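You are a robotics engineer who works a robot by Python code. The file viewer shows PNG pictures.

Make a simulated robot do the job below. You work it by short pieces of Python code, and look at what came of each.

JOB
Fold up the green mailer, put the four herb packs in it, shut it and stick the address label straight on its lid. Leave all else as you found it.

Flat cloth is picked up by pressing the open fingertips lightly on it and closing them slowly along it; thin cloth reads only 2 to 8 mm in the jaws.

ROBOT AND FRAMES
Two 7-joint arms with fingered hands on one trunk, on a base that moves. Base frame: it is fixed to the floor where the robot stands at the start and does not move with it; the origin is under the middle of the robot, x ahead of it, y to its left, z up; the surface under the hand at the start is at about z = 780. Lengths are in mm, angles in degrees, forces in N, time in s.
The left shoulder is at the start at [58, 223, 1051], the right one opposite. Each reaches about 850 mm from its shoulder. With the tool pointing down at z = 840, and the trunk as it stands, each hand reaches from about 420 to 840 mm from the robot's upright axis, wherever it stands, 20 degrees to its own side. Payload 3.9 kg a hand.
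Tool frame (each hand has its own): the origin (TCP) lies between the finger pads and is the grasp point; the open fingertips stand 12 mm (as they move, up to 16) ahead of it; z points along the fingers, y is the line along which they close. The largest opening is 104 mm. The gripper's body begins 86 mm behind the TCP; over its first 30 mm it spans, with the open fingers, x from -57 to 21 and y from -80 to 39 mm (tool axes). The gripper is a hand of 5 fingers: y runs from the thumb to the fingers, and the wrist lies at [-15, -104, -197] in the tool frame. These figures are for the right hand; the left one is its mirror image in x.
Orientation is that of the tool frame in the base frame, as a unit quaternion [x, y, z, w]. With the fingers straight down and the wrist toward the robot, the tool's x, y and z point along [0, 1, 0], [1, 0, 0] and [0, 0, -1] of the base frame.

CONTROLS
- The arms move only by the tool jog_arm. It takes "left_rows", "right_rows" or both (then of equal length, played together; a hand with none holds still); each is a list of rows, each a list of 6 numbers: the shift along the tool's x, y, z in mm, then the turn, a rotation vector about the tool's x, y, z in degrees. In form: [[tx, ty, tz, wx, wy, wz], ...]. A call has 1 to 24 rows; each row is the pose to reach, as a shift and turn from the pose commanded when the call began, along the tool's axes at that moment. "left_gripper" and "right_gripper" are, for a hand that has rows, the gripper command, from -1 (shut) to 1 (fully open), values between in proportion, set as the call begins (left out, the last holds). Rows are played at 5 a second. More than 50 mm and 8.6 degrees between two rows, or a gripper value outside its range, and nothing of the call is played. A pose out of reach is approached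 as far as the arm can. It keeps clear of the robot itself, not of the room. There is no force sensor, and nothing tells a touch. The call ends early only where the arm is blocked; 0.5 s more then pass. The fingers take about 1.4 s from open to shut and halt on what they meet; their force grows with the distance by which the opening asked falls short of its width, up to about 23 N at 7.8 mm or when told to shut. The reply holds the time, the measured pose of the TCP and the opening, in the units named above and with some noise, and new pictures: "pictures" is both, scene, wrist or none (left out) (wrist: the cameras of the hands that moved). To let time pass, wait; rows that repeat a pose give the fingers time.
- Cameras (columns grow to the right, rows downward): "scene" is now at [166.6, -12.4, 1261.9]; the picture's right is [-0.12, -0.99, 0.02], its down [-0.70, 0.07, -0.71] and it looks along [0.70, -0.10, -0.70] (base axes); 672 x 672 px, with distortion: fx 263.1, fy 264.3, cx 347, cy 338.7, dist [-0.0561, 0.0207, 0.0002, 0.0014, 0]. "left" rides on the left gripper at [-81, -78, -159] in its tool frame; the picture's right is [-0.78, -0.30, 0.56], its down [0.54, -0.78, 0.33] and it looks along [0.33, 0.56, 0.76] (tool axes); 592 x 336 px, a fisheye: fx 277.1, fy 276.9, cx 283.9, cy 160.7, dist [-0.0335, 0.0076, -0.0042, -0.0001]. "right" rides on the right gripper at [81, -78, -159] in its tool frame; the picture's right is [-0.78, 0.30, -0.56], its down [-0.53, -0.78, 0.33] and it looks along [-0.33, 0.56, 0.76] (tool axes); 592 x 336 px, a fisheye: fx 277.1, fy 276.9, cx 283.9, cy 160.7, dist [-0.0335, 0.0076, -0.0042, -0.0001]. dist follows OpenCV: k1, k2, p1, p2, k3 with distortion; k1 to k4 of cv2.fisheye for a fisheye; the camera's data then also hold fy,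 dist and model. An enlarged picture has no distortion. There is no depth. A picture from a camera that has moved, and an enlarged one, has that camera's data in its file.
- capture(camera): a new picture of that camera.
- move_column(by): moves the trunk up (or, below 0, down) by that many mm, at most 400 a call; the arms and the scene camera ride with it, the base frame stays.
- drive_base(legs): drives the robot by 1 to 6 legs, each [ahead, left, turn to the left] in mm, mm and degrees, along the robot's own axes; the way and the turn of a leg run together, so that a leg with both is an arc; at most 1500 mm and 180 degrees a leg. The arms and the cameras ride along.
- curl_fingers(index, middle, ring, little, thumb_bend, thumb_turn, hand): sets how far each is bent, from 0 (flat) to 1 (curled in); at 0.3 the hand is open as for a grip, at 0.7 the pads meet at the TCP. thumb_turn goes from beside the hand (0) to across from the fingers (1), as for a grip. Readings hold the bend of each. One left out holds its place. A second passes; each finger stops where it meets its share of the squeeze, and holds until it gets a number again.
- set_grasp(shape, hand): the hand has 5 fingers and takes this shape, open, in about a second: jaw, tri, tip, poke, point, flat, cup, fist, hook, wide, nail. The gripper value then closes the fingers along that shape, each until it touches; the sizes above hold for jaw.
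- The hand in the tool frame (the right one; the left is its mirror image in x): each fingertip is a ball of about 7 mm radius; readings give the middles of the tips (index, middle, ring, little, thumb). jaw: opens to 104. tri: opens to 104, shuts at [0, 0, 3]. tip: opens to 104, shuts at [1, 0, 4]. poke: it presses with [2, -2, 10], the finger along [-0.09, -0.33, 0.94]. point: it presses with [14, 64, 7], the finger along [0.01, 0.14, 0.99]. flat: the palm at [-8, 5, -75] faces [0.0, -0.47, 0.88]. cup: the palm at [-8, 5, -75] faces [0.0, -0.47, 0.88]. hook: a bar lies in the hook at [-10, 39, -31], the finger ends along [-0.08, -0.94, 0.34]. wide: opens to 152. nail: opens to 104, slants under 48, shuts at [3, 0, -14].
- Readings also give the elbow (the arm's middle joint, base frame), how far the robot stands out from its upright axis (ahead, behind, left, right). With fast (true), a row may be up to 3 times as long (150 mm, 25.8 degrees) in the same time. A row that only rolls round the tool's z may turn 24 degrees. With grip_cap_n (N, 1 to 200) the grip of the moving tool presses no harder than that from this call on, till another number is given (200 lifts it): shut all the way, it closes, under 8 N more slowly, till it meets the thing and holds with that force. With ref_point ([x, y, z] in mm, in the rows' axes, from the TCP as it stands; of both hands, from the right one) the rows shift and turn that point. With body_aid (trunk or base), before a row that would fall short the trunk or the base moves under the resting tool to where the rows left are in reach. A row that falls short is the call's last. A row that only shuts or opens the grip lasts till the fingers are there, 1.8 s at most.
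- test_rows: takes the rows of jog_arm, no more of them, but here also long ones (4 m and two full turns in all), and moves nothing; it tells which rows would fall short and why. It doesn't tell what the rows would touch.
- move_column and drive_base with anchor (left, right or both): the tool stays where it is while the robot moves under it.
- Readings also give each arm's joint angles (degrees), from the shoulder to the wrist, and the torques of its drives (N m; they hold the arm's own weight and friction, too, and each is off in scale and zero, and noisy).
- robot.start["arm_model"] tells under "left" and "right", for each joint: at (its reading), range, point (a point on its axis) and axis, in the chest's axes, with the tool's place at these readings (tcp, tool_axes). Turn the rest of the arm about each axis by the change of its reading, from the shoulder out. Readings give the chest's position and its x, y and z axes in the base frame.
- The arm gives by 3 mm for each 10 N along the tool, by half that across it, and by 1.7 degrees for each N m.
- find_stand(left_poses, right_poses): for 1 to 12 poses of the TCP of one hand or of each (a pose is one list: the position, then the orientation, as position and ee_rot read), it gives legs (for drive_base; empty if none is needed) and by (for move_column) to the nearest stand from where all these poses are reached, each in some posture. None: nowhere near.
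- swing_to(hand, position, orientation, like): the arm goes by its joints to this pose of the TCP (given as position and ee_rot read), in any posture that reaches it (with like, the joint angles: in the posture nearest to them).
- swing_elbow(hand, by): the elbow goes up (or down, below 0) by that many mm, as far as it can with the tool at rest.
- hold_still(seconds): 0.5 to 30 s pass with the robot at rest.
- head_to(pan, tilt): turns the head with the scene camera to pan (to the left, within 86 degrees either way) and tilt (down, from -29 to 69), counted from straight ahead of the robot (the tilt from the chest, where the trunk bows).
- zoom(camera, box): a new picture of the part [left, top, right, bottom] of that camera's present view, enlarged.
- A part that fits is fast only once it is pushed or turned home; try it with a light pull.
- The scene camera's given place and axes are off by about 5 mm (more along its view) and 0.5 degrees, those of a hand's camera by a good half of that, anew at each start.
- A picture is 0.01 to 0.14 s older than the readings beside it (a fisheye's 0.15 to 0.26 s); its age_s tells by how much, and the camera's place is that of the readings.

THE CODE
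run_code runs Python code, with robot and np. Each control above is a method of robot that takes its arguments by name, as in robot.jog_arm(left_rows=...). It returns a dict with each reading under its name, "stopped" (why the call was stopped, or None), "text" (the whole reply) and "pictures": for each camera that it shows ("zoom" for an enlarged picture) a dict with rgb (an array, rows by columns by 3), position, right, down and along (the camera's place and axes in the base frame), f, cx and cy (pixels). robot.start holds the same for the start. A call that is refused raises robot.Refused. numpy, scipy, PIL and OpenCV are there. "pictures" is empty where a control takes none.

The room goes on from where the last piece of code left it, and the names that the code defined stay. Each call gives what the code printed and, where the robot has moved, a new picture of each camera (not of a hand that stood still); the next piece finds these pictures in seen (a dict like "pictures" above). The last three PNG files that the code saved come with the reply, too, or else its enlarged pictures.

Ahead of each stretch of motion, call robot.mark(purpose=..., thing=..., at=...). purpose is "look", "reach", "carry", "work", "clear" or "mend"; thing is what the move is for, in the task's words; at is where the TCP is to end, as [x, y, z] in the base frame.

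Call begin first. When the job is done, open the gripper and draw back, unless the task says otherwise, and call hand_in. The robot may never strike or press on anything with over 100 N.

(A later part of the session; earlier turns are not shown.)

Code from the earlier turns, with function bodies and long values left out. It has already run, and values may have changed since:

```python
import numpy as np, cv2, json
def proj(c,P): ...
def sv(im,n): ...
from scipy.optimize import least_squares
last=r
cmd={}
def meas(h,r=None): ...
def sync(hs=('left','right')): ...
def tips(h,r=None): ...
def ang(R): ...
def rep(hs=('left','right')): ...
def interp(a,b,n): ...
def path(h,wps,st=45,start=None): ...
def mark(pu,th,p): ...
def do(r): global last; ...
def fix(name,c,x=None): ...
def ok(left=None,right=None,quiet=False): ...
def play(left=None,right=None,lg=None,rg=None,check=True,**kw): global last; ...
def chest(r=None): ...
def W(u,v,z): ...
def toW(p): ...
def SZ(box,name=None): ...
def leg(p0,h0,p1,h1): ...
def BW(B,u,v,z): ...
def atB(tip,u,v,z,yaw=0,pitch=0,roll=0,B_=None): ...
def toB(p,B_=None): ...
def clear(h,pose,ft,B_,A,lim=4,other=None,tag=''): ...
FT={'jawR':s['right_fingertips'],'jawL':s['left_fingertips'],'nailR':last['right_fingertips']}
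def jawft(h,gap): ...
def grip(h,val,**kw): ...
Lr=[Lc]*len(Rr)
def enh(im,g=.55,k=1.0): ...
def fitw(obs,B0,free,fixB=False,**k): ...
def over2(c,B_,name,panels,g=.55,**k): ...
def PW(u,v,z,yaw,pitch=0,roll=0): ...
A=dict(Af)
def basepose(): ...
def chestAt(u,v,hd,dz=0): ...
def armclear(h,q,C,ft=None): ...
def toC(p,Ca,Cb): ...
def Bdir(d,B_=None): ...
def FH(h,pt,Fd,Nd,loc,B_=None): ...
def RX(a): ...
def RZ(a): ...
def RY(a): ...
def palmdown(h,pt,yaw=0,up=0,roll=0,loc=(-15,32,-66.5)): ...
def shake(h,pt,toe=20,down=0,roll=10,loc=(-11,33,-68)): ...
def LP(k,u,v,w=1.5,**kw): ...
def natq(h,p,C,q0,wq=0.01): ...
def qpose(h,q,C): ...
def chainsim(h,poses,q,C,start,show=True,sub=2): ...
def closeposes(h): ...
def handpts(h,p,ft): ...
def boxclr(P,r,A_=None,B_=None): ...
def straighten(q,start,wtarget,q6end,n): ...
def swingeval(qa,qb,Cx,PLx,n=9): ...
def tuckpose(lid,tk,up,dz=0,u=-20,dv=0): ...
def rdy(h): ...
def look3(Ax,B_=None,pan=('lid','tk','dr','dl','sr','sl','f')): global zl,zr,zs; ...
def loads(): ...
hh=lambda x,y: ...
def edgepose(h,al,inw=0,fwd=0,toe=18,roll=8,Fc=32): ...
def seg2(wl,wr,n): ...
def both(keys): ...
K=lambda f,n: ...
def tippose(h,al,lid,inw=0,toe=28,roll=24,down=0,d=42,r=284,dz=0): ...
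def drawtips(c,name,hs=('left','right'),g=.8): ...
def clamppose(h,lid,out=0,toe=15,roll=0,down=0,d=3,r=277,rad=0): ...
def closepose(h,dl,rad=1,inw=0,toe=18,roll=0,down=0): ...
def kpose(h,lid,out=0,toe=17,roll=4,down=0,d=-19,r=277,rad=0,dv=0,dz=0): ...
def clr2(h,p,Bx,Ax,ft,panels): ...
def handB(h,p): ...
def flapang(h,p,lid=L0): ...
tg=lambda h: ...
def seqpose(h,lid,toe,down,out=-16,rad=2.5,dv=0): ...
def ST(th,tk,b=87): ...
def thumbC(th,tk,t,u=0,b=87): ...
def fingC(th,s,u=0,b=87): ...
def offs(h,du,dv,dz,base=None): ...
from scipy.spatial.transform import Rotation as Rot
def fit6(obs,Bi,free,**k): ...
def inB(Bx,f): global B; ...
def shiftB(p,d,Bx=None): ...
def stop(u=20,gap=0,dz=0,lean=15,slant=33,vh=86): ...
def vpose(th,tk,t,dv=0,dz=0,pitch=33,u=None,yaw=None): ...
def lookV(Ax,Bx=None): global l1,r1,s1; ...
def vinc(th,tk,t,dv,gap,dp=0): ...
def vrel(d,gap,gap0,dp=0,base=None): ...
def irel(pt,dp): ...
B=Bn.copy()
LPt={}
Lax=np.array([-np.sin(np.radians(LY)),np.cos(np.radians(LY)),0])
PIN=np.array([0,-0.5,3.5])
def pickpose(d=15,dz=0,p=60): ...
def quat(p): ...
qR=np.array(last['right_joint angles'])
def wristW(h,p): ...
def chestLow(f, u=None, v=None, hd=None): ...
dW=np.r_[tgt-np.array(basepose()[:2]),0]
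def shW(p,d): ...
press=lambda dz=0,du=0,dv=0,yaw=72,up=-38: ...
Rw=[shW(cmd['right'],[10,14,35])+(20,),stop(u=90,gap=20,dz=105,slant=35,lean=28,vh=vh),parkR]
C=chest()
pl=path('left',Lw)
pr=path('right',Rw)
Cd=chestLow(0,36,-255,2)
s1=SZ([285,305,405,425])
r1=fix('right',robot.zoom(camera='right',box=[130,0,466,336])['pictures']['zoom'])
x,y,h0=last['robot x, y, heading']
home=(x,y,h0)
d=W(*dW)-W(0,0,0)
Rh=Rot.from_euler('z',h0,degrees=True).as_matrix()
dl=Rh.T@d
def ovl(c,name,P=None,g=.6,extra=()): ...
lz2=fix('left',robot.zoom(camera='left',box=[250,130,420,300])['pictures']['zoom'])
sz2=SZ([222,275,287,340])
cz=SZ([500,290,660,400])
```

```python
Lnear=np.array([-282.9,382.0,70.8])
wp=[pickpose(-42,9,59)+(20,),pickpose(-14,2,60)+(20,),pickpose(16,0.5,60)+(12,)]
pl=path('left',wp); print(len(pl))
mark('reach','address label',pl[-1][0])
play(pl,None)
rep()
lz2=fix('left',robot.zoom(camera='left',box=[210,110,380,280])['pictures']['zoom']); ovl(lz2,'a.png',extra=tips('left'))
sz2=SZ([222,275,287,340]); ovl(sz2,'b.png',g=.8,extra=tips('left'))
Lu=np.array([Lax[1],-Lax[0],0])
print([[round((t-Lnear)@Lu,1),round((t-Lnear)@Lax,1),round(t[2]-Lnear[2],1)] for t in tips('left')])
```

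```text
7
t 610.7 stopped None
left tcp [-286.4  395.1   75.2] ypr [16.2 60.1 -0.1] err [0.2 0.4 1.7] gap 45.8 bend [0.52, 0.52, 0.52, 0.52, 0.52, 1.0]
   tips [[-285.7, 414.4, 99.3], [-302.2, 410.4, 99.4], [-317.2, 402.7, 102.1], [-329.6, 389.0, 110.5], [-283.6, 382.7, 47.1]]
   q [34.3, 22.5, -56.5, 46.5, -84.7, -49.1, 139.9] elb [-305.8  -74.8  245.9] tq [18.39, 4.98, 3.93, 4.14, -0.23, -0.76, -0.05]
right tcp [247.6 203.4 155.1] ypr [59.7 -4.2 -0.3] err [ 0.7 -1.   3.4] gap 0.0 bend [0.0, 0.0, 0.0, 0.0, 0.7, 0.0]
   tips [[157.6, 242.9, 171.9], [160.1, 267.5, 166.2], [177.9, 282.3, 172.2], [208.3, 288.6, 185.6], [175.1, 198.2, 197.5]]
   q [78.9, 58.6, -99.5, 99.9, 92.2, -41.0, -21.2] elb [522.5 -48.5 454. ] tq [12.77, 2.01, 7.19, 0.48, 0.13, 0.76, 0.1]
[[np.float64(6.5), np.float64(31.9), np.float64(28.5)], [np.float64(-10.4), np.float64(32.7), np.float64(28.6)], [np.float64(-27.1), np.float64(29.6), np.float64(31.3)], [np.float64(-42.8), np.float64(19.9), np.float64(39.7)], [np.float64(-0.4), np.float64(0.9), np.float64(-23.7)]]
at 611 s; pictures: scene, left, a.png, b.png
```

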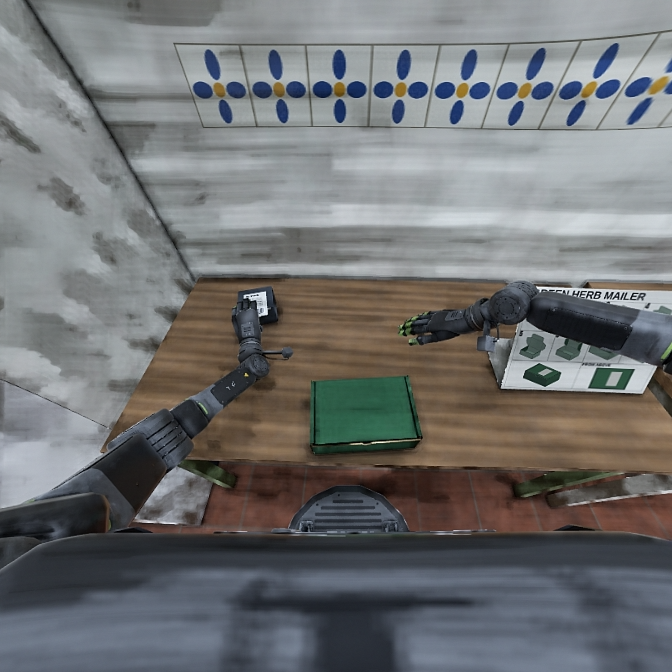

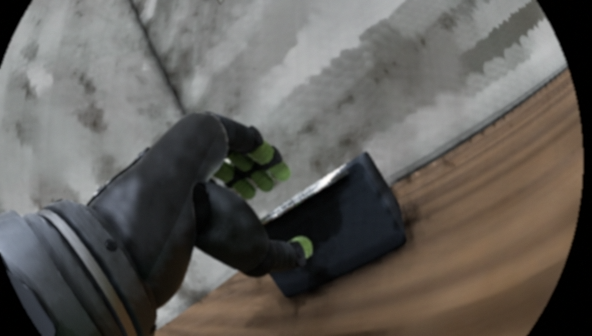

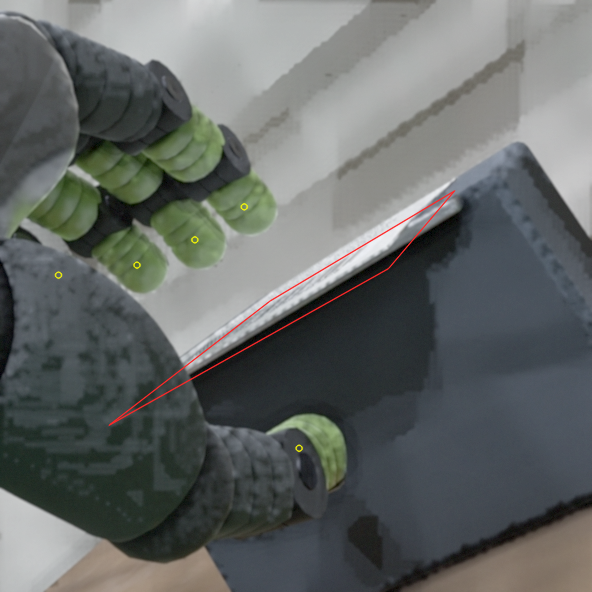

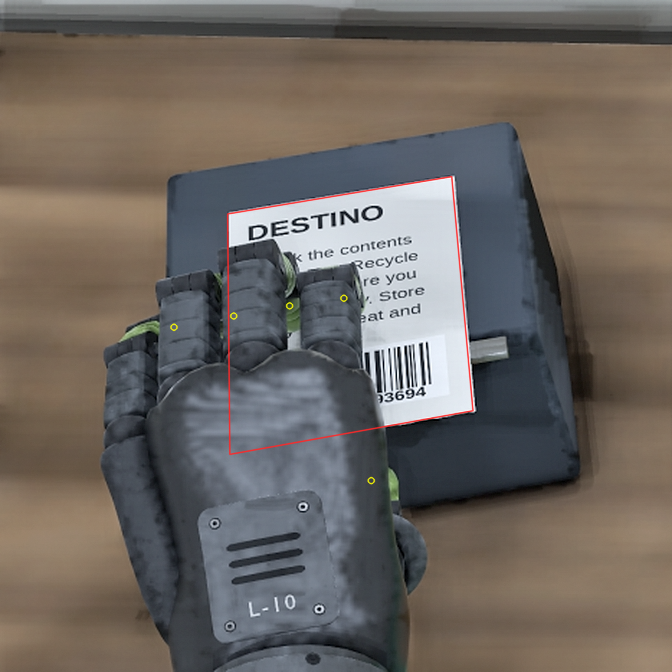

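```python
mark('reach','address label',cmd['left'][0])
grip('left',-1,grip_cap_n=9)
rep()
lz2=fix('left',robot.zoom(camera='left',box=[210,110,380,280])['pictures']['zoom']); ovl(lz2,'a.png',extra=tips('left'))
sz2=SZ([222,275,287,340]); ovl(sz2,'b.png',g=.8,extra=tips('left'))
print([np.round([(t-Lnear)@Lu,(t-Lnear)@Lax,t[2]-Lnear[2]],1).tolist() for t in tips('left')])
```

```text
t 613.1 stopped None
left tcp [-285.9  394.2   77.3] ypr [16.3 60.2 -0. ] err [ 0.7 -0.4  3.8] gap 4.1 bend [0.7, 0.68, 0.7, 0.71, 0.72, 1.0]
   tips [[-281.9, 401.8, 82.4], [-298.8, 399.2, 83.2], [-314.1, 390.0, 83.0], [-325.4, 375.3, 87.9], [-285.7, 393.2, 70.9]]
   q [34.4, 22.5, -56.5, 46.5, -84.8, -49.2, 139.8] elb [-304.5  -74.2  242.1] tq [14.77, 4.15, 2.91, 3.18, -0.02, -0.05, 0.0]
right tcp [247.1 203.5 154.8] ypr [59.7 -4.2 -0.3] err [ 0.3 -0.9  3.1] gap 0.0 bend [0.0, 0.0, 0.0, 0.0, 0.7, 0.0]
   tips [[157.1, 243.0, 171.6], [159.6, 267.6, 165.9], [177.5, 282.4, 171.9], [207.8, 288.8, 185.3], [174.6, 198.3, 197.2]]
   q [78.8, 58.4, -99.5, 99.7, 92.3, -41.0, -21.2] elb [518.8 -48.2 452.6] tq [12.64, 2.11, 7.08, 0.09, 0.06, 0.81, 0.15]
[[6.6, 18.7, 11.6], [-10.4, 21.0, 12.4], [-27.6, 16.5, 12.2], [-42.7, 5.5, 17.1], [0.5, 11.6, 0.1]]
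at 613 s; pictures: scene, left, a.png, b.png
```

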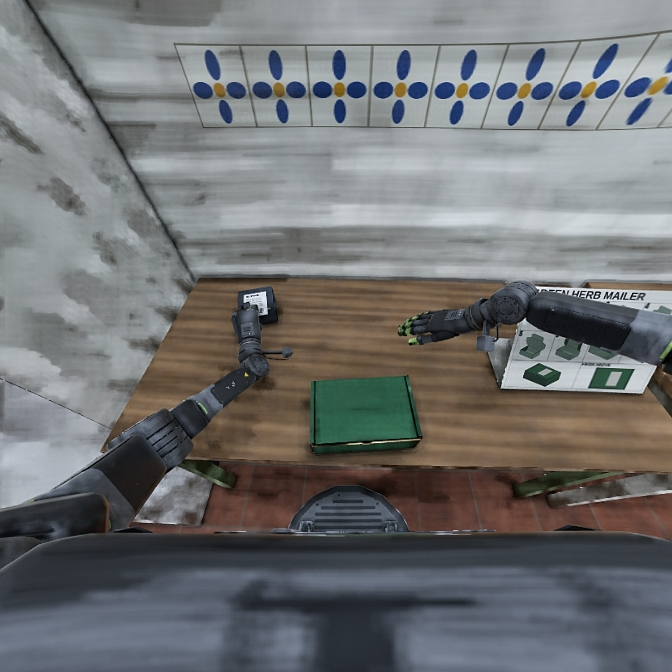

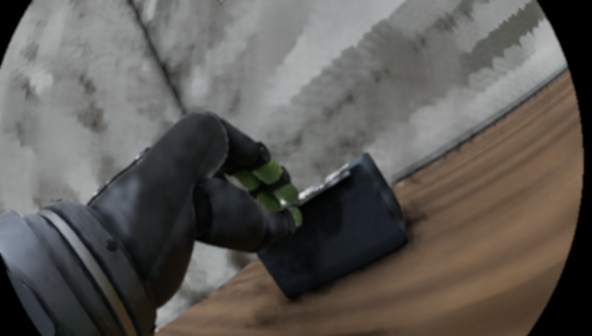

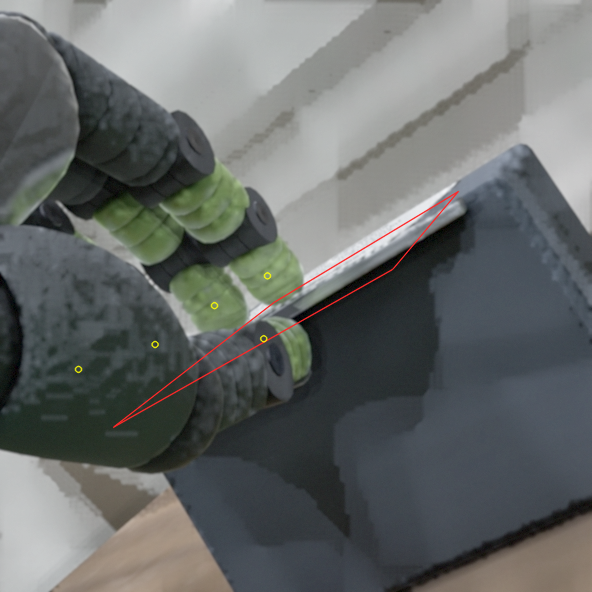

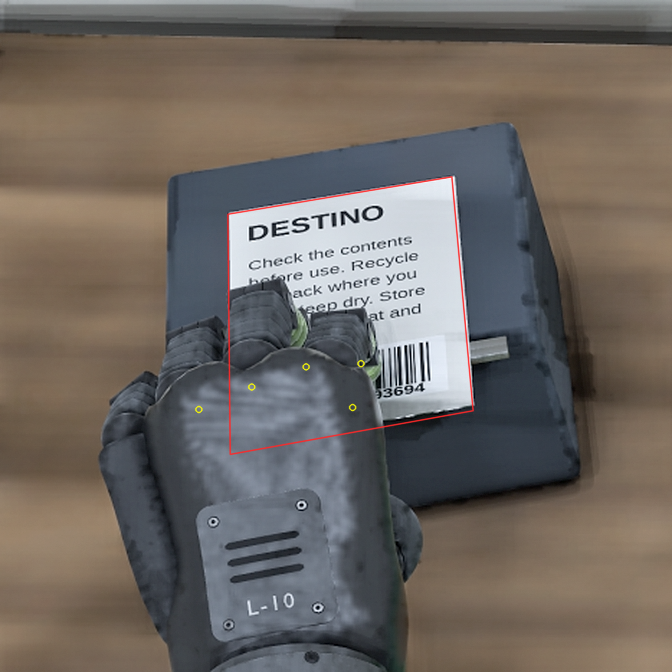

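```python
tq_a=np.array(last['left_joint torques'])
ps=[pickpose(16,3,60),pickpose(15,6,60),pickpose(12,8.5,60),pickpose(9,11,60),pickpose(6,13,60)]
mark('work','address label',ps[-1][0])
play(ps,None)
rep()
lz2=fix('left',robot.zoom(camera='left',box=[210,110,380,280])['pictures']['zoom']); ovl(lz2,'a.png',extra=tips('left'))
sz2=SZ([222,275,287,340]); ovl(sz2,'b.png',g=.8,extra=tips('left'))
print([np.round([(t-Lnear)@Lu,(t-Lnear)@Lax,t[2]-Lnear[2]],1).tolist() for t in tips('left')])
```

```text
t 614.6 stopped None
left tcp [-284.4  385.    87. ] ypr [16.3 59.9 -0.1] err [-0.6 -0.1  1. ] gap 3.1 bend [0.7, 0.7, 0.71, 0.71, 0.71, 1.0]
   tips [[-280.5, 393.0, 91.4], [-296.4, 388.6, 92.7], [-311.1, 379.3, 90.8], [-323.9, 366.1, 97.6], [-284.4, 384.4, 82.0]]
   q [32.0, 25.2, -54.6, 54.0, -81.8, -49.1, 134.3] elb [-318.3  -85.9  247.6] tq [16.74, 5.23, 3.87, 4.22, -0.27, -0.48, -0.03]
right tcp [247.  202.6 153.7] ypr [59.7 -4.2 -0.3] err [ 0.2 -1.8  2. ] gap 0.0 bend [0.0, 0.0, 0.0, 0.0, 0.7, 0.0]
   tips [[157.0, 242.1, 170.5], [159.5, 266.8, 164.8], [177.4, 281.5, 170.8], [207.8, 287.9, 184.2], [174.6, 197.4, 196.1]]
   q [78.8, 58.5, -99.5, 99.8, 92.2, -41.0, -21.2] elb [518.8 -48.2 452.6] tq [12.22, 2.13, 7.13, 0.31, 0.08, 0.81, 0.14]
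[[5.4, 9.9, 20.6], [-11.1, 10.1, 21.9], [-27.8, 5.4, 20.0], [-43.9, -3.7, 26.8], [-0.7, 2.7, 11.2]]
at 615 s; pictures: scene, left, a.png, b.png
```

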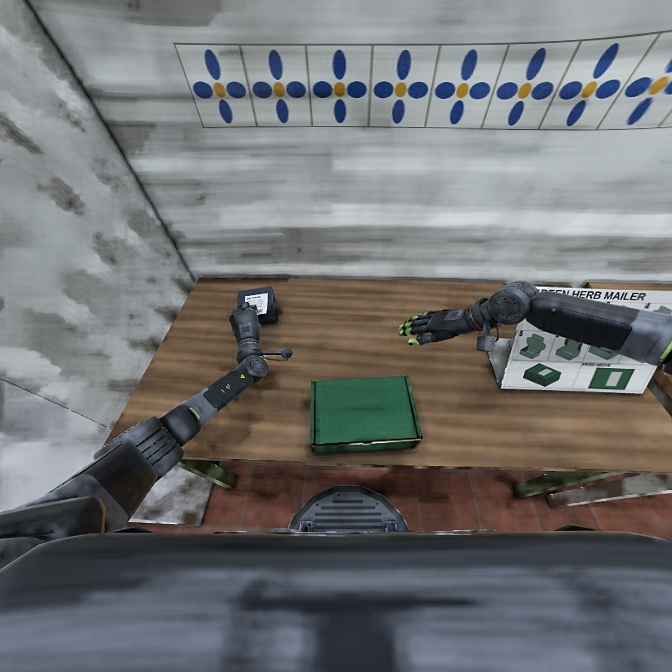

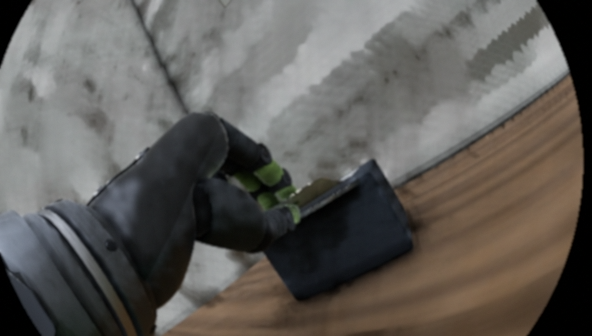

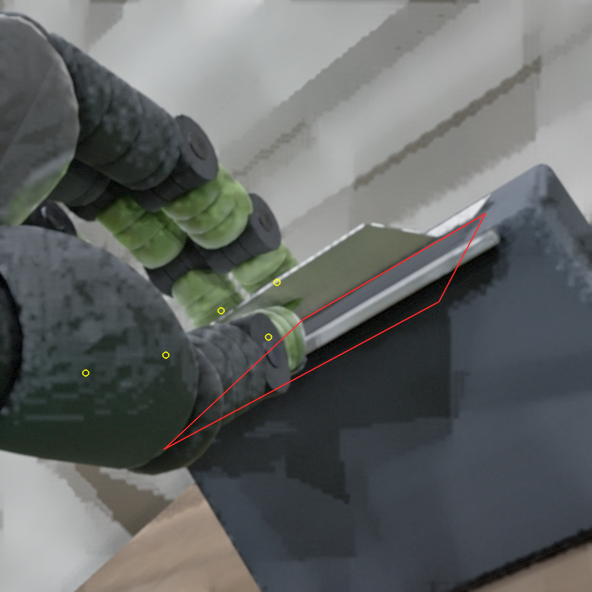

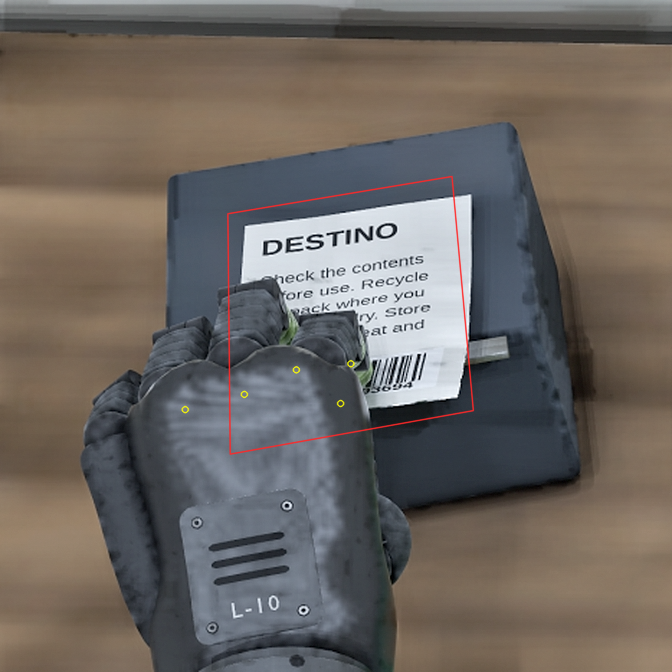

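```python
pl=path('left',[pickpose(-10,35,60)+(14,),pickpose(-45,85,60)+(25,),pickpose(-90,120,60)+(30,)])
mark('carry','address label',pl[-1][0])
play(pl,None)
rep()
lz2=fix('left',robot.zoom(camera='left',box=[210,100,446,336])['pictures']['zoom']); sv(enh(lz2['rgb'],.6),'a.png')
sz2=SZ([205,265,305,365]); sv(enh(sz2['rgb'],.8),'b.png')
```

```text
t 616.6 stopped None
left tcp [-257.6  290.1  194.6] ypr [16.3 59.9 -0.1] err [-0.9 -2.9  1.6] gap 2.1 bend [0.7, 0.7, 0.71, 0.71, 0.71, 1.0]
   tips [[-253.7, 298.1, 199.0], [-270.0, 293.3, 198.7], [-283.5, 283.2, 197.8], [-297.1, 271.2, 205.2], [-258.4, 289.8, 190.0]]
   q [18.6, 40.5, -47.7, 99.8, -61.6, -58.0, 102.5] elb [-393.5 -163.7  252.9] tq [13.96, 6.45, 5.13, 4.77, -0.61, -0.01, 0.01]
right tcp [247.  202.3 153.8] ypr [59.7 -4.2 -0.3] err [ 0.2 -2.1  2.1] gap 0.0 bend [0.0, 0.0, 0.0, 0.0, 0.7, 0.0]
   tips [[157.0, 241.8, 170.6], [159.5, 266.4, 164.9], [177.4, 281.2, 170.9], [207.8, 287.6, 184.3], [174.6, 197.1, 196.2]]
   q [78.8, 58.4, -99.5, 99.6, 92.3, -40.9, -21.3] elb [521.8 -48.3 455.9] tq [12.68, 1.21, 7.21, 0.07, 0.14, 0.77, 0.12]
at 617 s; pictures: scene, left, a.png, b.png
```

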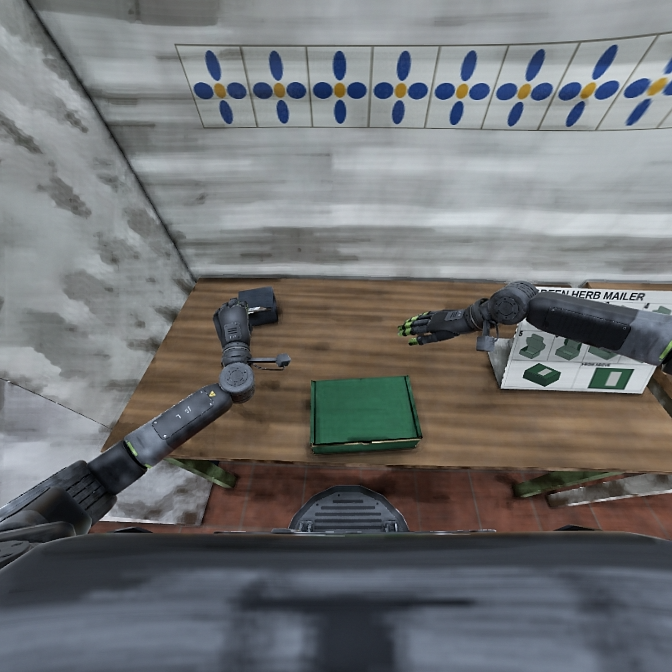

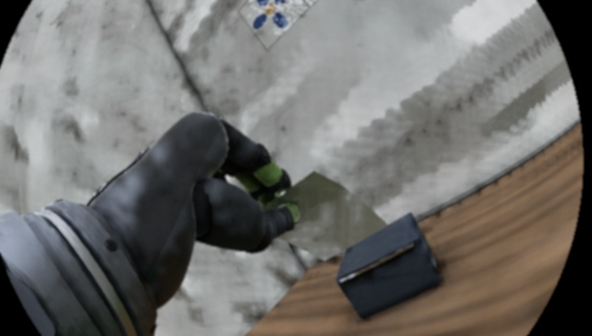

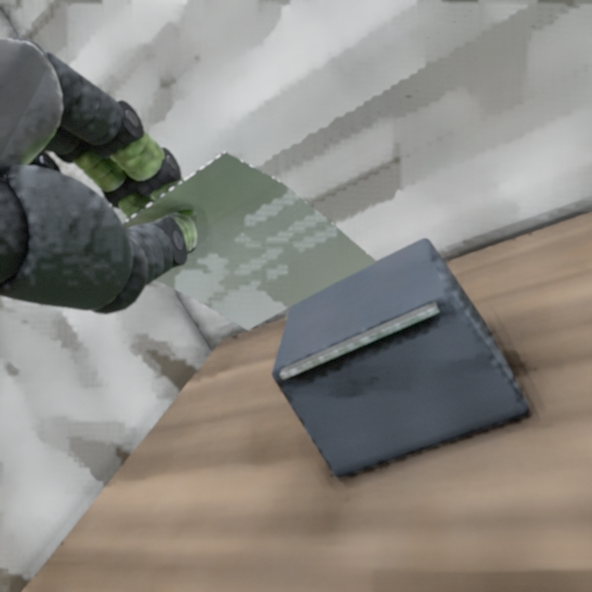

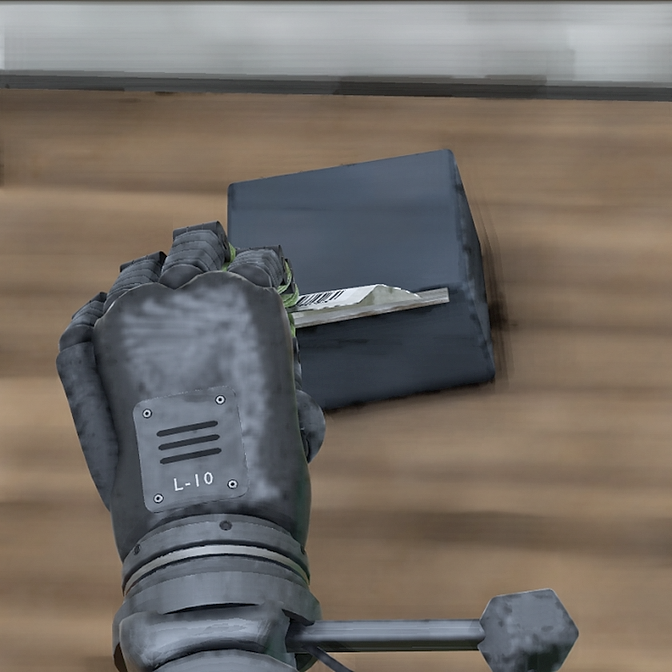

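```python
qL=np.array(last['left_joint angles']);qR=np.array(last['right_joint angles']); Cc=chest()
hover=atB(PIN,0,-22,178,yaw=0,pitch=60); low=atB(PIN,0,-42,105,yaw=0,pitch=52)
for u,v,hd in [(96,-390,2),(135,-400,2),(135,-420,2)]:
    Cx=chestAt(u,v,hd); print(u,v,hd)
    st=toC(cmd['left'],Cc,Cx)
    chainsim('left',[hover,low,atB(PIN,0,-90,105,yaw=0,pitch=52)],qL,Cx,st)
    chainsim('right',[press(20),press()],qR,Cx,toC(cmd['right'],Cc,Cx))
print(last['stands out'])
```

```text
96 -390 2
   [ 65.  54. 180.] [14, 15, -65, 103, -77, -69, 88] el [-201. -307.  185.] mg 38 err 0.0 minq6 58 step 4
   [ 66.  34. 108.] [10, 15, -66, 97, -75, -68, 92] el [-197. -326.  179.] mg 38 err 0.0 minq6 68 step 3
   [ 71. -14. 108.] [5, 16, -69, 101, -79, -72, 92] el [-203. -354.  176.] mg 38 err 0.0 minq6 68 step 2
   [158.  84.  91.] [70, 35, -97, 83, 98, -37, -37] el [ 479. -106.  397.] mg 44 err 0.0 minq6 37 step 6
   [158.  84.  71.] [68, 34, -97, 81, 98, -36, -39] el [ 474. -107.  386.] mg 50 err 0.0 minq6 36 step 3
135 -400 2
   [ 65.  54. 180.] [14, 21, -63, 105, -75, -66, 90] el [-195. -320.  193.] mg 38 err 0.0 minq6 58 step 4
   [ 66.  34. 108.] [10, 20, -64, 99, -73, -66, 94] el [-189. -337.  187.] mg 39 err 0.0 minq6 66 step 3
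   [ 71. -14. 108.] [5, 22, -67, 104, -77, -70, 94] el [-196. -366.  185.] mg 40 err 0.0 minq6 66 step 3
   [158.  84.  91.] [71, 29, -97, 79, 96, -38, -34] el [ 486. -100.  393.] mg 44 err 0.0 minq6 37 step 6
   [158.  84.  71.] [68, 28, -97, 76, 97, -36, -36] el [ 480. -102.  382.] mg 50 err 0.0 minq6 36 step 3
135 -420 2
   [ 65.  54. 180.] [16, 20, -62, 103, -73, -65, 91] el [-190. -327.  195.] mg 40 err 0.0 minq6 58 step 4
   [ 66.  34. 108.] [13, 19, -63, 97, -71, -64, 94] el [-185. -345.  189.] mg 41 err 0.0 minq6 64 step 3
   [ 71. -14. 108.] [8, 21, -66, 102, -75, -68, 94] el [-192. -373.  185.] mg 42 err 0.0 minq6 64 step 3
   [158.  84.  91.] [70, 26, -96, 73, 100, -40, -39] el [ 474. -117.  390.] mg 44 err 0.0 minq6 38 step 7
   [158.  84.  71.] [68, 25, -95, 70, 100, -39, -42] el [ 468. -119.  378.] mg 48 err 0.0 minq6 39 step 3
[575.0, 303.0, 505.0, 563.0]
at 617 s; pictures: none, as the robot has not moved
```

```python
x,y,h0=last['robot x, y, heading']; lg_=leg((x,y),h0,home[:2],home[2]); print(lg_)
hover=atB(PIN,0,-22,182,yaw=0,pitch=60)
mark('carry','address label',hover[0])
do(robot.drive_base(legs=[lg_])); sync(); print(basepose())
pl=path('left',[PW(-60,95,198,10,60,0)+(40,),hover+(30,)])
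play(pl,None)
rep()
def lookL():
    global sL,rL,lL
    sL=SZ([290,305,405,420]); sv(enh(sL['rgb'],.7),'a.png')
    rL=fix('right',robot.zoom(camera='right',box=[130,0,330,200])['pictures']['zoom']); sv(enh(rL['rgb'],.6),'b.png')
    lL=fix('left',robot.zoom(camera='left',box=[220,116,440,336])['pictures']['zoom']); sv(enh(lL['rgb'],.6),'c.png')
lookL()
```

```text
[-137.53984847649363, -54.140979186251116, 0.10000000000000142]
(np.float64(92.03698449494783), np.float64(-392.4592643012132), np.float64(1.685608725124066))
t 620.9 stopped None
left tcp [ 63.5  54.  184.8] ypr [ 5.  59.8  0. ] err [-1.3  0.2  0.6] gap 2.5 bend [0.7, 0.7, 0.71, 0.71, 0.71, 1.0]
   tips [[69.4, 60.2, 188.5], [52.2, 59.0, 189.4], [36.7, 52.2, 188.1], [21.0, 43.2, 195.5], [63.4, 53.0, 179.4]]
   q [13.7, 15.7, -64.9, 103.9, -76.1, -68.9, 87.0] elb [-203.4 -308.8  186.4] tq [10.01, -2.27, 3.14, 6.26, -0.6, 0.3, 0.04]
right tcp [305.8  67.7 153.9] ypr [59.7 -4.2 -0.1] err [ 0.4 -0.  -0.2] gap 0.0 bend [0.0, 0.0, 0.0, 0.0, 0.7, 0.0]
   tips [[215.9, 107.2, 170.8], [218.3, 131.8, 165.0], [236.2, 146.6, 171.0], [266.6, 153.0, 184.4], [233.4, 62.5, 196.5]]
   q [78.8, 58.3, -99.5, 99.7, 92.2, -41.0, -21.1] elb [ 577.1 -181.6  455.6] tq [13.02, 1.0, 7.13, 0.16, 0.13, 0.75, 0.11]
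at 621 s; pictures: scene, right, left, a.png, b.png, c.png
```

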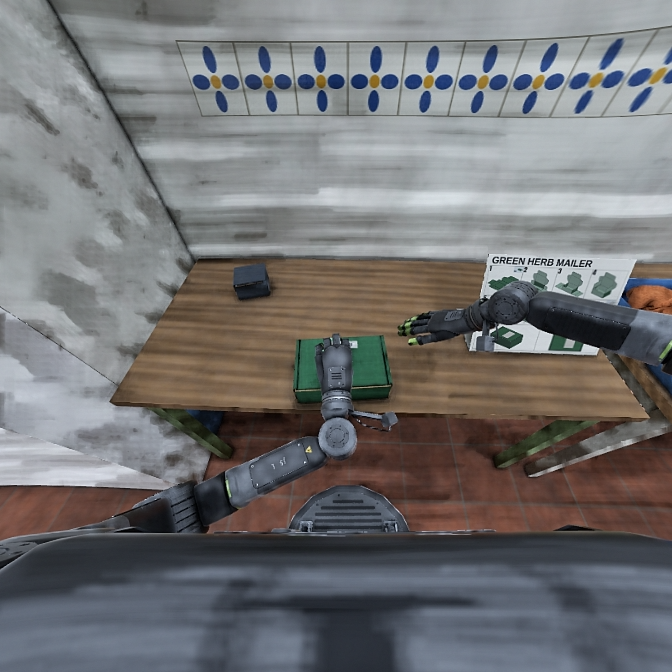

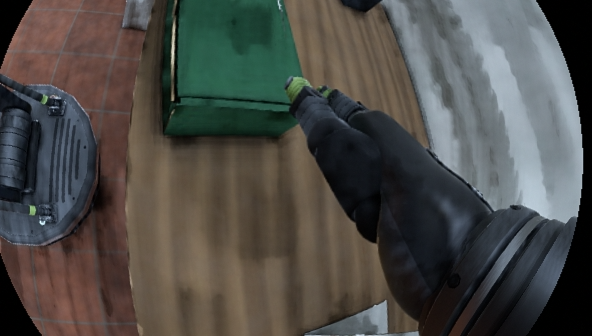

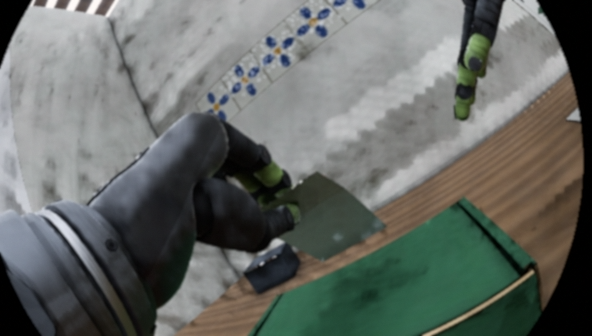

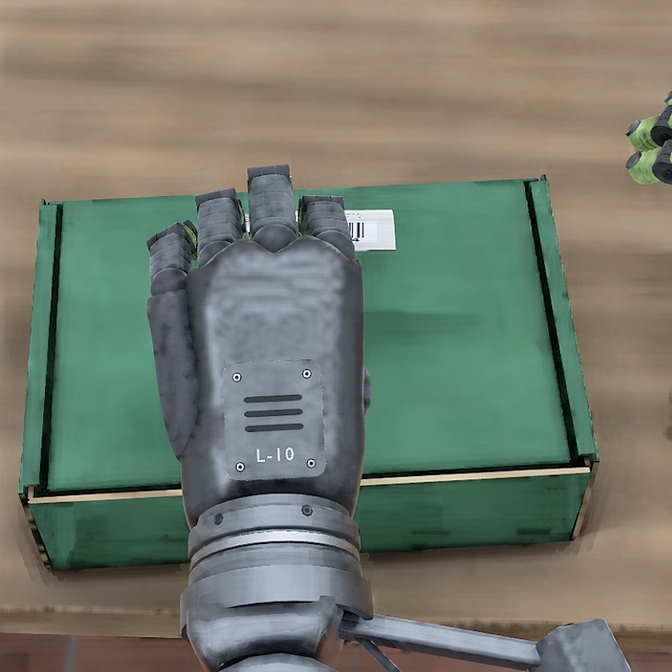

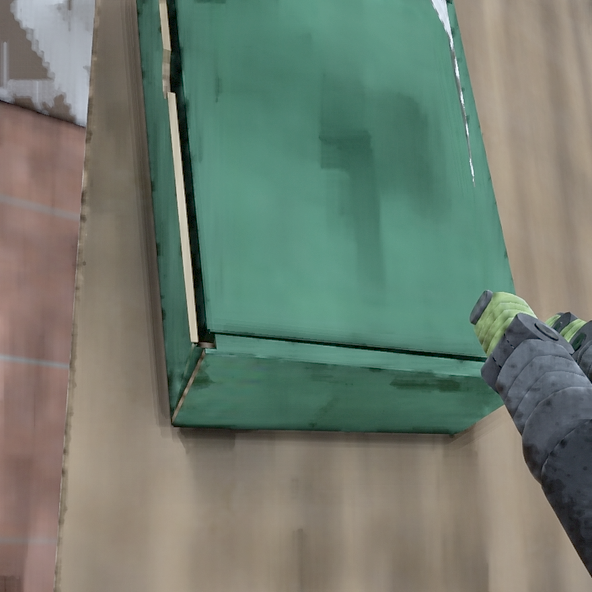

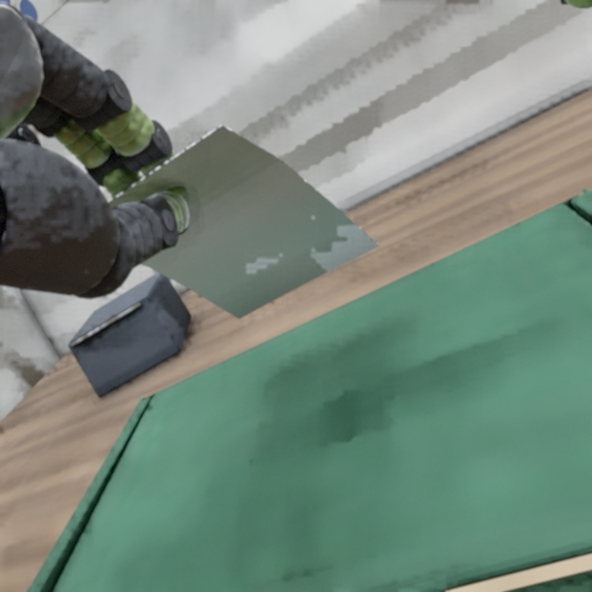

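```python
sA=SZ([335,330,375,370]); sv(enh(sA['rgb'],.8),'a.png')
lA=fix('left',robot.zoom(camera='left',box=[255,150,395,290])['pictures']['zoom']); sv(enh(lA['rgb'],.6),'b.png')
rA=fix('right',robot.zoom(camera='right',box=[230,0,330,100])['pictures']['zoom']); sv(enh(rA['rgb'],.7),'c.png')
for c in (sA,lA,rA): print(toB(toW(np.array(c['position'])))[0].round())
```

```text
[  -7. -403.  699.]
[  84. -209.  192.]
[ 247. -137.  319.]
at 621 s; pictures: a.png, b.png, c.png
```

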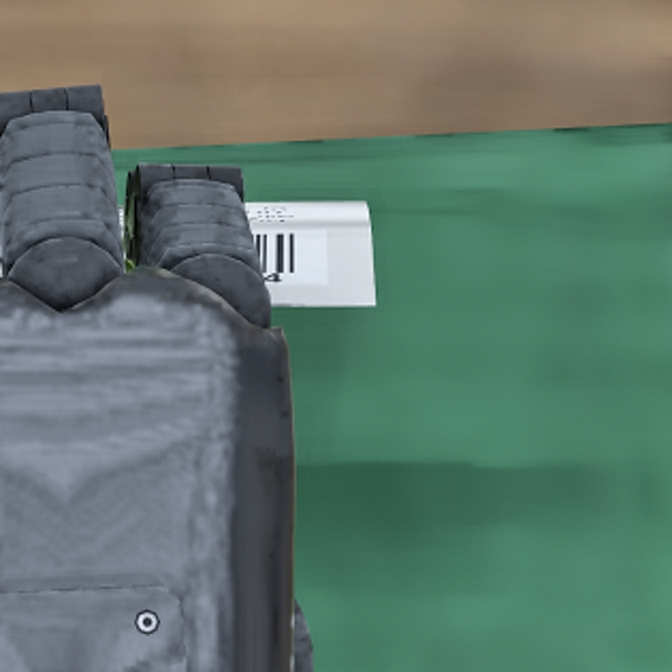

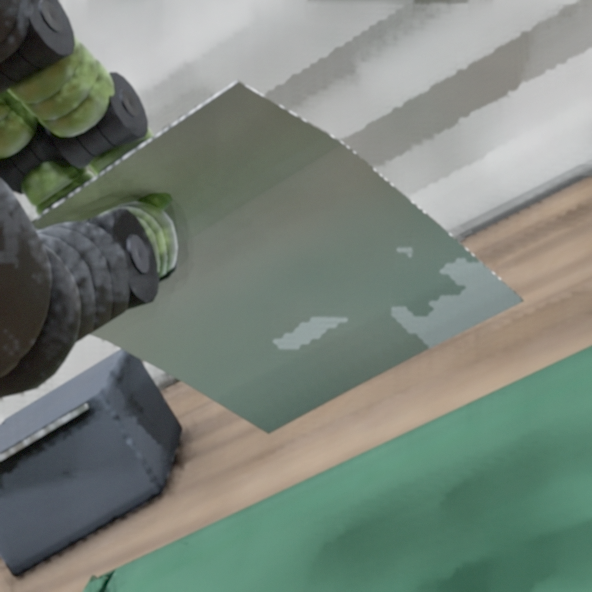

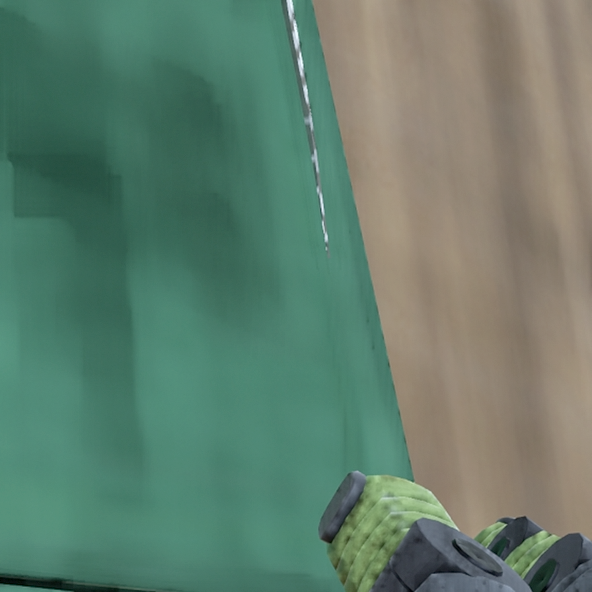

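```python
LWd,LLn=76.,114.
def labpt(x,u,s):
    # x: near-edge centre (box frame) 3, yaw, roll, pitch0, bend1, bend2 ; pitch positive = far end down
    seg=LLn/4; angs=[x[5],x[5]+x[6],x[5]+x[6]+x[7],x[5]+x[6]+1.3*x[7]]; p=np.zeros(3)
    for i in range(4):
        l=np.clip(s-i*seg,0 if i else -50,seg if i<3 else 99); a=np.radians(angs[i]-x[5]); p+=l*np.array([0,np.cos(a),-np.sin(a)])
    p[0]=u
    # frame of first segment: pitch about box u, then in-plane yaw and roll
    R=Rot.from_euler('x',-x[5],degrees=True)*Rot.from_euler('z',x[3],degrees=True)*Rot.from_euler('y',x[4],degrees=True)
    return x[:3]+R.apply(p)
def fitlab(obs,x0,prior=None):
    nf=sum(1 for o in obs if isinstance(o[1],list) or isinstance(o[2],list))
    f0=[(o[1] if isinstance(o[1],list) else o[2])[0] for o in obs if isinstance(o[1],list) or isinstance(o[2],list)]
    def f(x):
        out=[];k=8
        for c,u,s,px in obs:
            if isinstance(u,list): u=x[k];k+=1
            elif isinstance(s,list): s=x[k];k+=1
            P=W(*BW(B,*labpt(x,u,s))); out+=list((proj(c,P)[0]-px)*np.linalg.norm(P-c['position'])/c['f'])
        return np.r_[out,(x[6:8]-x0[6:8])*0.03]
    r=least_squares(f,np.r_[x0,f0].astype(float),loss='soft_l1')
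    x=r.x[:8]; print('x',x.round(1),'free',r.x[8:].round(),'res',np.abs(r.fun[:-2]).reshape(-1,2).max(1).round(1))
    print('NL NR FL FR',[labpt(x,u,s).round(1).tolist() for s in (0,LLn) for u in (-38,38)])
    return x
def labov(c,x,name,g=.6):
    P=[BW(B,*labpt(x,-38,s)) for s in np.linspace(LLn,0,5)]+[BW(B,*labpt(x,38,s)) for s in np.linspace(0,LLn,5)]
    ovl(c,name,P=[np.array(p) for p in P],g=g)
ob=[(sL,'f',126,-81.5,0,(572,541)),(sL,'f',-126,-81.5,0,(52,570)),(sL,'f',126,-162.5,1.5,(589,469)),(sL,'f',-126,-162.5,1.5,(31,501)),(sL,'lid',116,323,0,(568,462)),(sL,'lid',-116,323,0,(49,486)),(sL,'lid',116,162,0,(524,180)),(sL,'lid',-116,162,0,(64,204)),
(rL,'f',126,-81.5,0,(175,424)),(rL,'f',126,-162.5,1.5,(195,341)),(rL,'f',12,-162.5,1.5,(171,94)),(rL,'lid',116,323,0,(210,330)),(lL,'lid',116,162,0,(566,204)),(lL,'lid',-116,162,0,(155,395))]
Bn,An=fitw(ob,B,['lid','b','f'],**A); print(LP('lid',0,323,0,**An).round(1),LP('lid',0,162,0,**An).round(1))
B=Bn.copy();A.update(An)
ol=[(lA,38,0,(238,81)),(lA,38,[30],(333,137)),(lA,38,[70],(440,225)),(lA,38,LLn,(523,300)),(lA,-38,LLn,(269,433)),(lA,-38,[60],(100,338)),(lA,[-15],0,(45,213)),(sA,38,0,(376,305)),(sA,[22],0,(271,305)),(sA,38,[28],(372,228)),(sA,38,[60],(366,201))]
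xl=fitlab(ol,np.array([0,-35,190,0,0,30,12,5.]))
labov(lA,xl,'a.png'); labov(sA,xl,'b.png',.8); labov(rL,xl,'c.png')
print(toB(tips('left')[4])[0].round(1),toB(tips('left')[0])[0].round(1),toB(tips('left')[1])[0].round(1))
```

```text
B [62.2 79.2  5.3] {'lid': 88.1, 'b': 92.2, 'f': 86.2} res mm [1.7 1.6 1.2 1.3 0.6 2.1 2.5 1.5 2.3 2.3 2.1 2.8 6.5 3.3]
[  0.  -82.6  82.6] [ 0.  78.4 83.4]
x [  0.1 -37.9 191.3  -4.    0.1  34.7  12.    2.7] free [ 33.  75.  48.  -9.  22.  57. 152.] res [0.8 0.1 0.1 0.3 0.4 0.1 0.  0.3 0.4 0.6 0.5]
NL NR FL FR [[-37.8, -35.7, 189.9], [38.0, -40.2, 192.8], [-30.0, 43.9, 109.6], [45.8, 39.5, 112.5]]
[ -1.2 -26.2 179.4] [  5.4 -19.5 188.5] [-11.9 -19.1 189.4]
at 621 s; pictures: a.png, b.png, c.png
```

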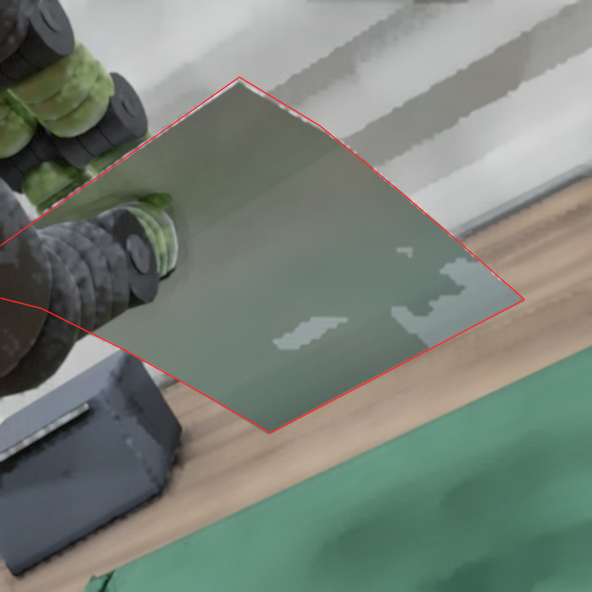

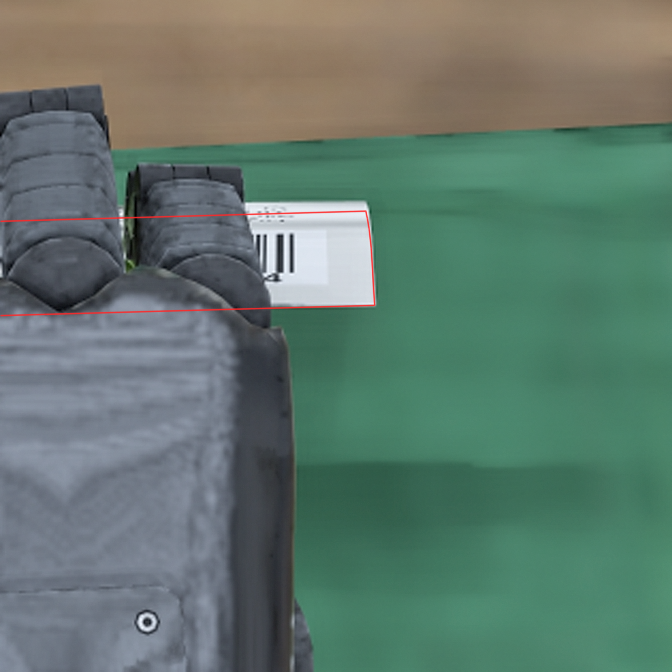

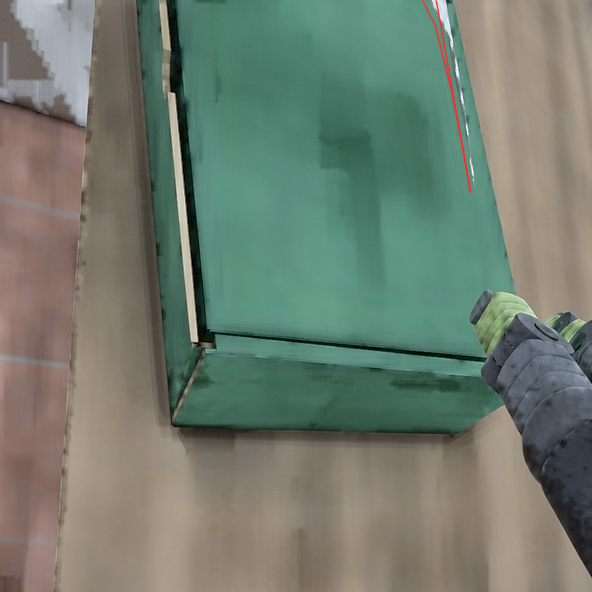

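```python
def BWp(p): return W(*BW(B,*p))
Mb=np.c_[Bdir([1,0,0]),Bdir([0,1,0]),Bdir([0,0,1])]
def labframe(x): return BWp(x[:3]), Mb@(Rot.from_euler('x',-x[5],degrees=True)*Rot.from_euler('z',x[3],degrees=True)*Rot.from_euler('y',x[4],degrees=True)).as_matrix()
def setgrip(x):
    global Lo,Lr,xl
    xl=x; pm,Rm=meas('left'); o,R=labframe(x); Lo=Rm.T@(o-pm); Lr=Rm.T@R
setgrip(xl); print('label near edge in tool',Lo.round(1),'pinch s',((PIN-Lo)@Lr).round(1))
SP=17.
def labpose(v,z,u=0,pit=None):
    # hand pose with the label's first segment square to the box; (u,v,z): label point at s=SP
    pit=xl[5] if pit is None else pit
    R=Mb@Rot.from_euler('x',-pit,degrees=True).as_matrix(); Rh=R@Lr.T
    o=BWp([u,v,z])-R@np.array([0,SP,0]); return (o-Rh@Lo,Rh)
xs=xl.copy(); xs[3:5]=0; ext=labpt(xs,0,LLn)-labpt(xs,0,SP); print('pinch->far edge',ext.round(1))
vc=(LP('lid',0,323,0)[1]+LP('lid',0,162,0)[1])/2; vF=vc+LLn/2; ZL=83.3; print('lid centre v',vc,'far edge',vF)
h6=labpose(vF-ext[1],ZL-ext[2]+7)
print(ang(h6[1]),toW(h6[0]))
press=lambda dz=0,du=0,dv=0,yaw=88,up=-36,roll=0: palmdown('right',(du,38+dv,83.3+dz),yaw,up,roll,loc=(-11,74,-73.5))
preR=press(30,75,4,yaw=80)
pl=path('left',[h6+(8,)]); pr=path('right',[preR+(25,)]); print(len(pl),len(pr),ok(pl,pr))
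low=labpose(vF-91,ZL+27)
clear('left',low,jawft('left',0),B,A,lim=14,tag='low'); clear('right',press(),FT['flatR'],B,A,lim=10,other=('left',low,jawft('left',0)),tag='press'); clear('right',preR,FT['flatR'],B,A,lim=10,other=('left',h6,jawft('left',0)),tag='pre')
print([toB(toW(preR[0]+preR[1]@f))[0].round().tolist() for f in FT['flatR']]); print([toB(toW(press()[0]+press()[1]@f))[0].round().tolist() for f in FT['flatR']])
chainsim('right',[preR,press()],np.array(last['right_joint angles']),chest(),cmd['right'])
```

```text
label near edge in tool [ -1.3  -0.8 -14.3] pinch s [-2.4 17.6  1.6]
pinch->far edge [  0.   65.9 -70.8]
lid centre v -2.0969691032103555 far edge 54.903030896789645
[ 8.3 59.8  2.3] [ 61.2  66.7 164.3]
4 4 True
low thumbD-lid:4 thumbP-lid:4 thumbP-tk:12 thumbT-lid:14
press middleT-lid:-1 middleD-lid:3 ringT-lid:3 indexT-lid:5 ringD-lid:7 middleM-lid:7 thumbP-lid:8 thumbD-lid:8 indexD-lid:10
pre 
[[79.0, 18.0, 125.0], [72.0, 42.0, 119.0], [84.0, 63.0, 124.0], [112.0, 80.0, 133.0], [113.0, -18.0, 146.0]]
[[7.0, 14.0, 95.0], [-3.0, 37.0, 89.0], [6.0, 60.0, 94.0], [32.0, 81.0, 103.0], [46.0, -16.0, 116.0]]
   [235. 108.  97.] [67, 40, -89, 73, 115, -50, -67] el [ 503. -125.  391.] mg 44 err 0.0 minq6 41 step 12
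   [162. 112.  67.] [65, 27, -90, 62, 115, -52, -74] el [437. -97. 368.] mg 49 err 0.0 minq6 50 step 7
at 621 s; pictures: scene
```

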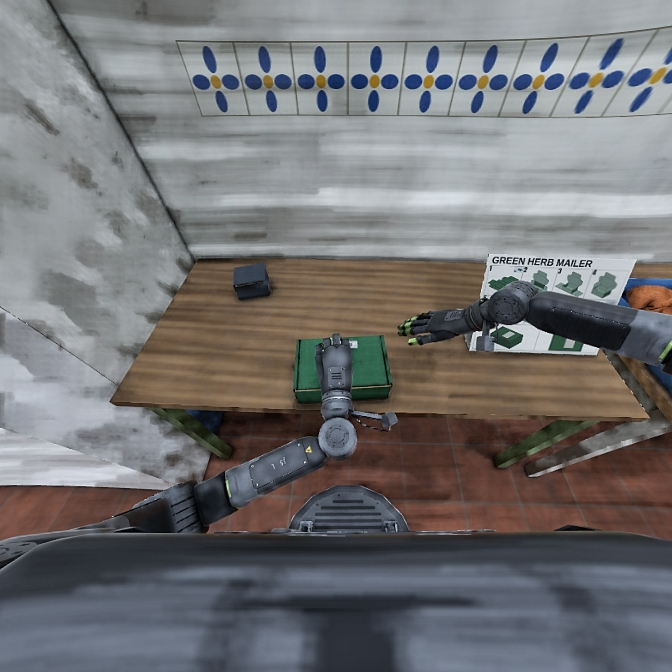

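```python
pl=interp(cmd['left'],h6,6); pr=interp(cmd['right'],preR,6)
mark('carry','address label',h6[0])
play(pl,pr)
rep()
def xnow():
    pm,Rm=meas('left'); o=toB(toW(pm+Rm@Lo))[0]; R=Mb.T@Rm@Lr; e=Rot.from_matrix(R).as_euler('XZY',degrees=True)
    return np.r_[o,e[1],e[2],-e[0],xl[6:8]]
xn=xnow(); print(xn.round(1),[labpt(xn,u,LLn).round(1).tolist() for u in (-38,38)])
TGT=[np.array(BW(B,u,vc+v,ZL)) for u,v in ((-38,-57),(38,-57),(38,57),(-38,57))]
def labov(c,x,name,g=.6):
    im=enh(c['rgb'],g).copy()
    for P,col in (([BW(B,*labpt(x,-38,s)) for s in np.linspace(LLn,0,5)]+[BW(B,*labpt(x,38,s)) for s in np.linspace(0,LLn,5)] if x is not None else None,(255,40,40)),(TGT,(255,255,0))):
        if P is None: continue
        uv=proj(c,np.array([W(*p) for p in P]))
        for i in range(len(uv)): cv2.line(im,tuple((uv[i]*8).astype(int)),tuple((uv[(i+1)%len(uv)]*8).astype(int)),col,1,cv2.LINE_AA,3)
    sv(im,name)
sL=SZ([305,320,385,400]); labov(sL,xn,'a.png',.8)
lL=fix('left',robot.zoom(camera='left',box=[240,136,440,336])['pictures']['zoom']); labov(lL,xn,'b.png')
rL=fix('right',robot.zoom(camera='right',box=[130,0,330,200])['pictures']['zoom']); labov(rL,xn,'c.png')
```

```text
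t 622.5 stopped None
left tcp [ 60.6  66.1 164.8] ypr [ 8.2 59.7  2.3] err [-0.6 -0.6  0.5] gap 1.3 bend [0.71, 0.7, 0.71, 0.71, 0.71, 1.0]
   tips [[66.3, 72.7, 168.2], [49.7, 72.1, 169.3], [34.1, 62.9, 169.1], [19.3, 53.0, 177.3], [60.4, 65.1, 159.4]]
   q [14.4, 13.0, -64.4, 97.6, -77.9, -70.2, 87.9] elb [-188.7 -300.7  183.9] tq [10.13, -2.85, 2.81, 6.28, -0.65, 0.12, -0.05]
right tcp [233.6 107.7  96.8] ypr [85.1  2.1  0.3] err [-1.3 -0.8 -0.5] gap 0.0 bend [0.0, 0.0, 0.0, 0.0, 0.7, 0.0]
   tips [[137.8, 104.6, 124.3], [128.9, 128.0, 119.5], [139.3, 149.0, 124.4], [165.3, 167.8, 135.0], [175.5, 71.8, 145.9]]
   q [66.9, 39.9, -89.0, 73.3, 114.3, -50.2, -67.0] elb [ 502.  -127.8  391. ] tq [15.18, 2.3, 6.78, 0.53, 0.58, 0.41, 0.09]
[ -0.7 -25.5 171.3  -0.1   0.1  34.8  12.    2.7] [[-38.6, 54.3, 90.8], [37.4, 54.1, 90.7]]
at 623 s; pictures: scene, right, left, a.png, b.png, c.png
```

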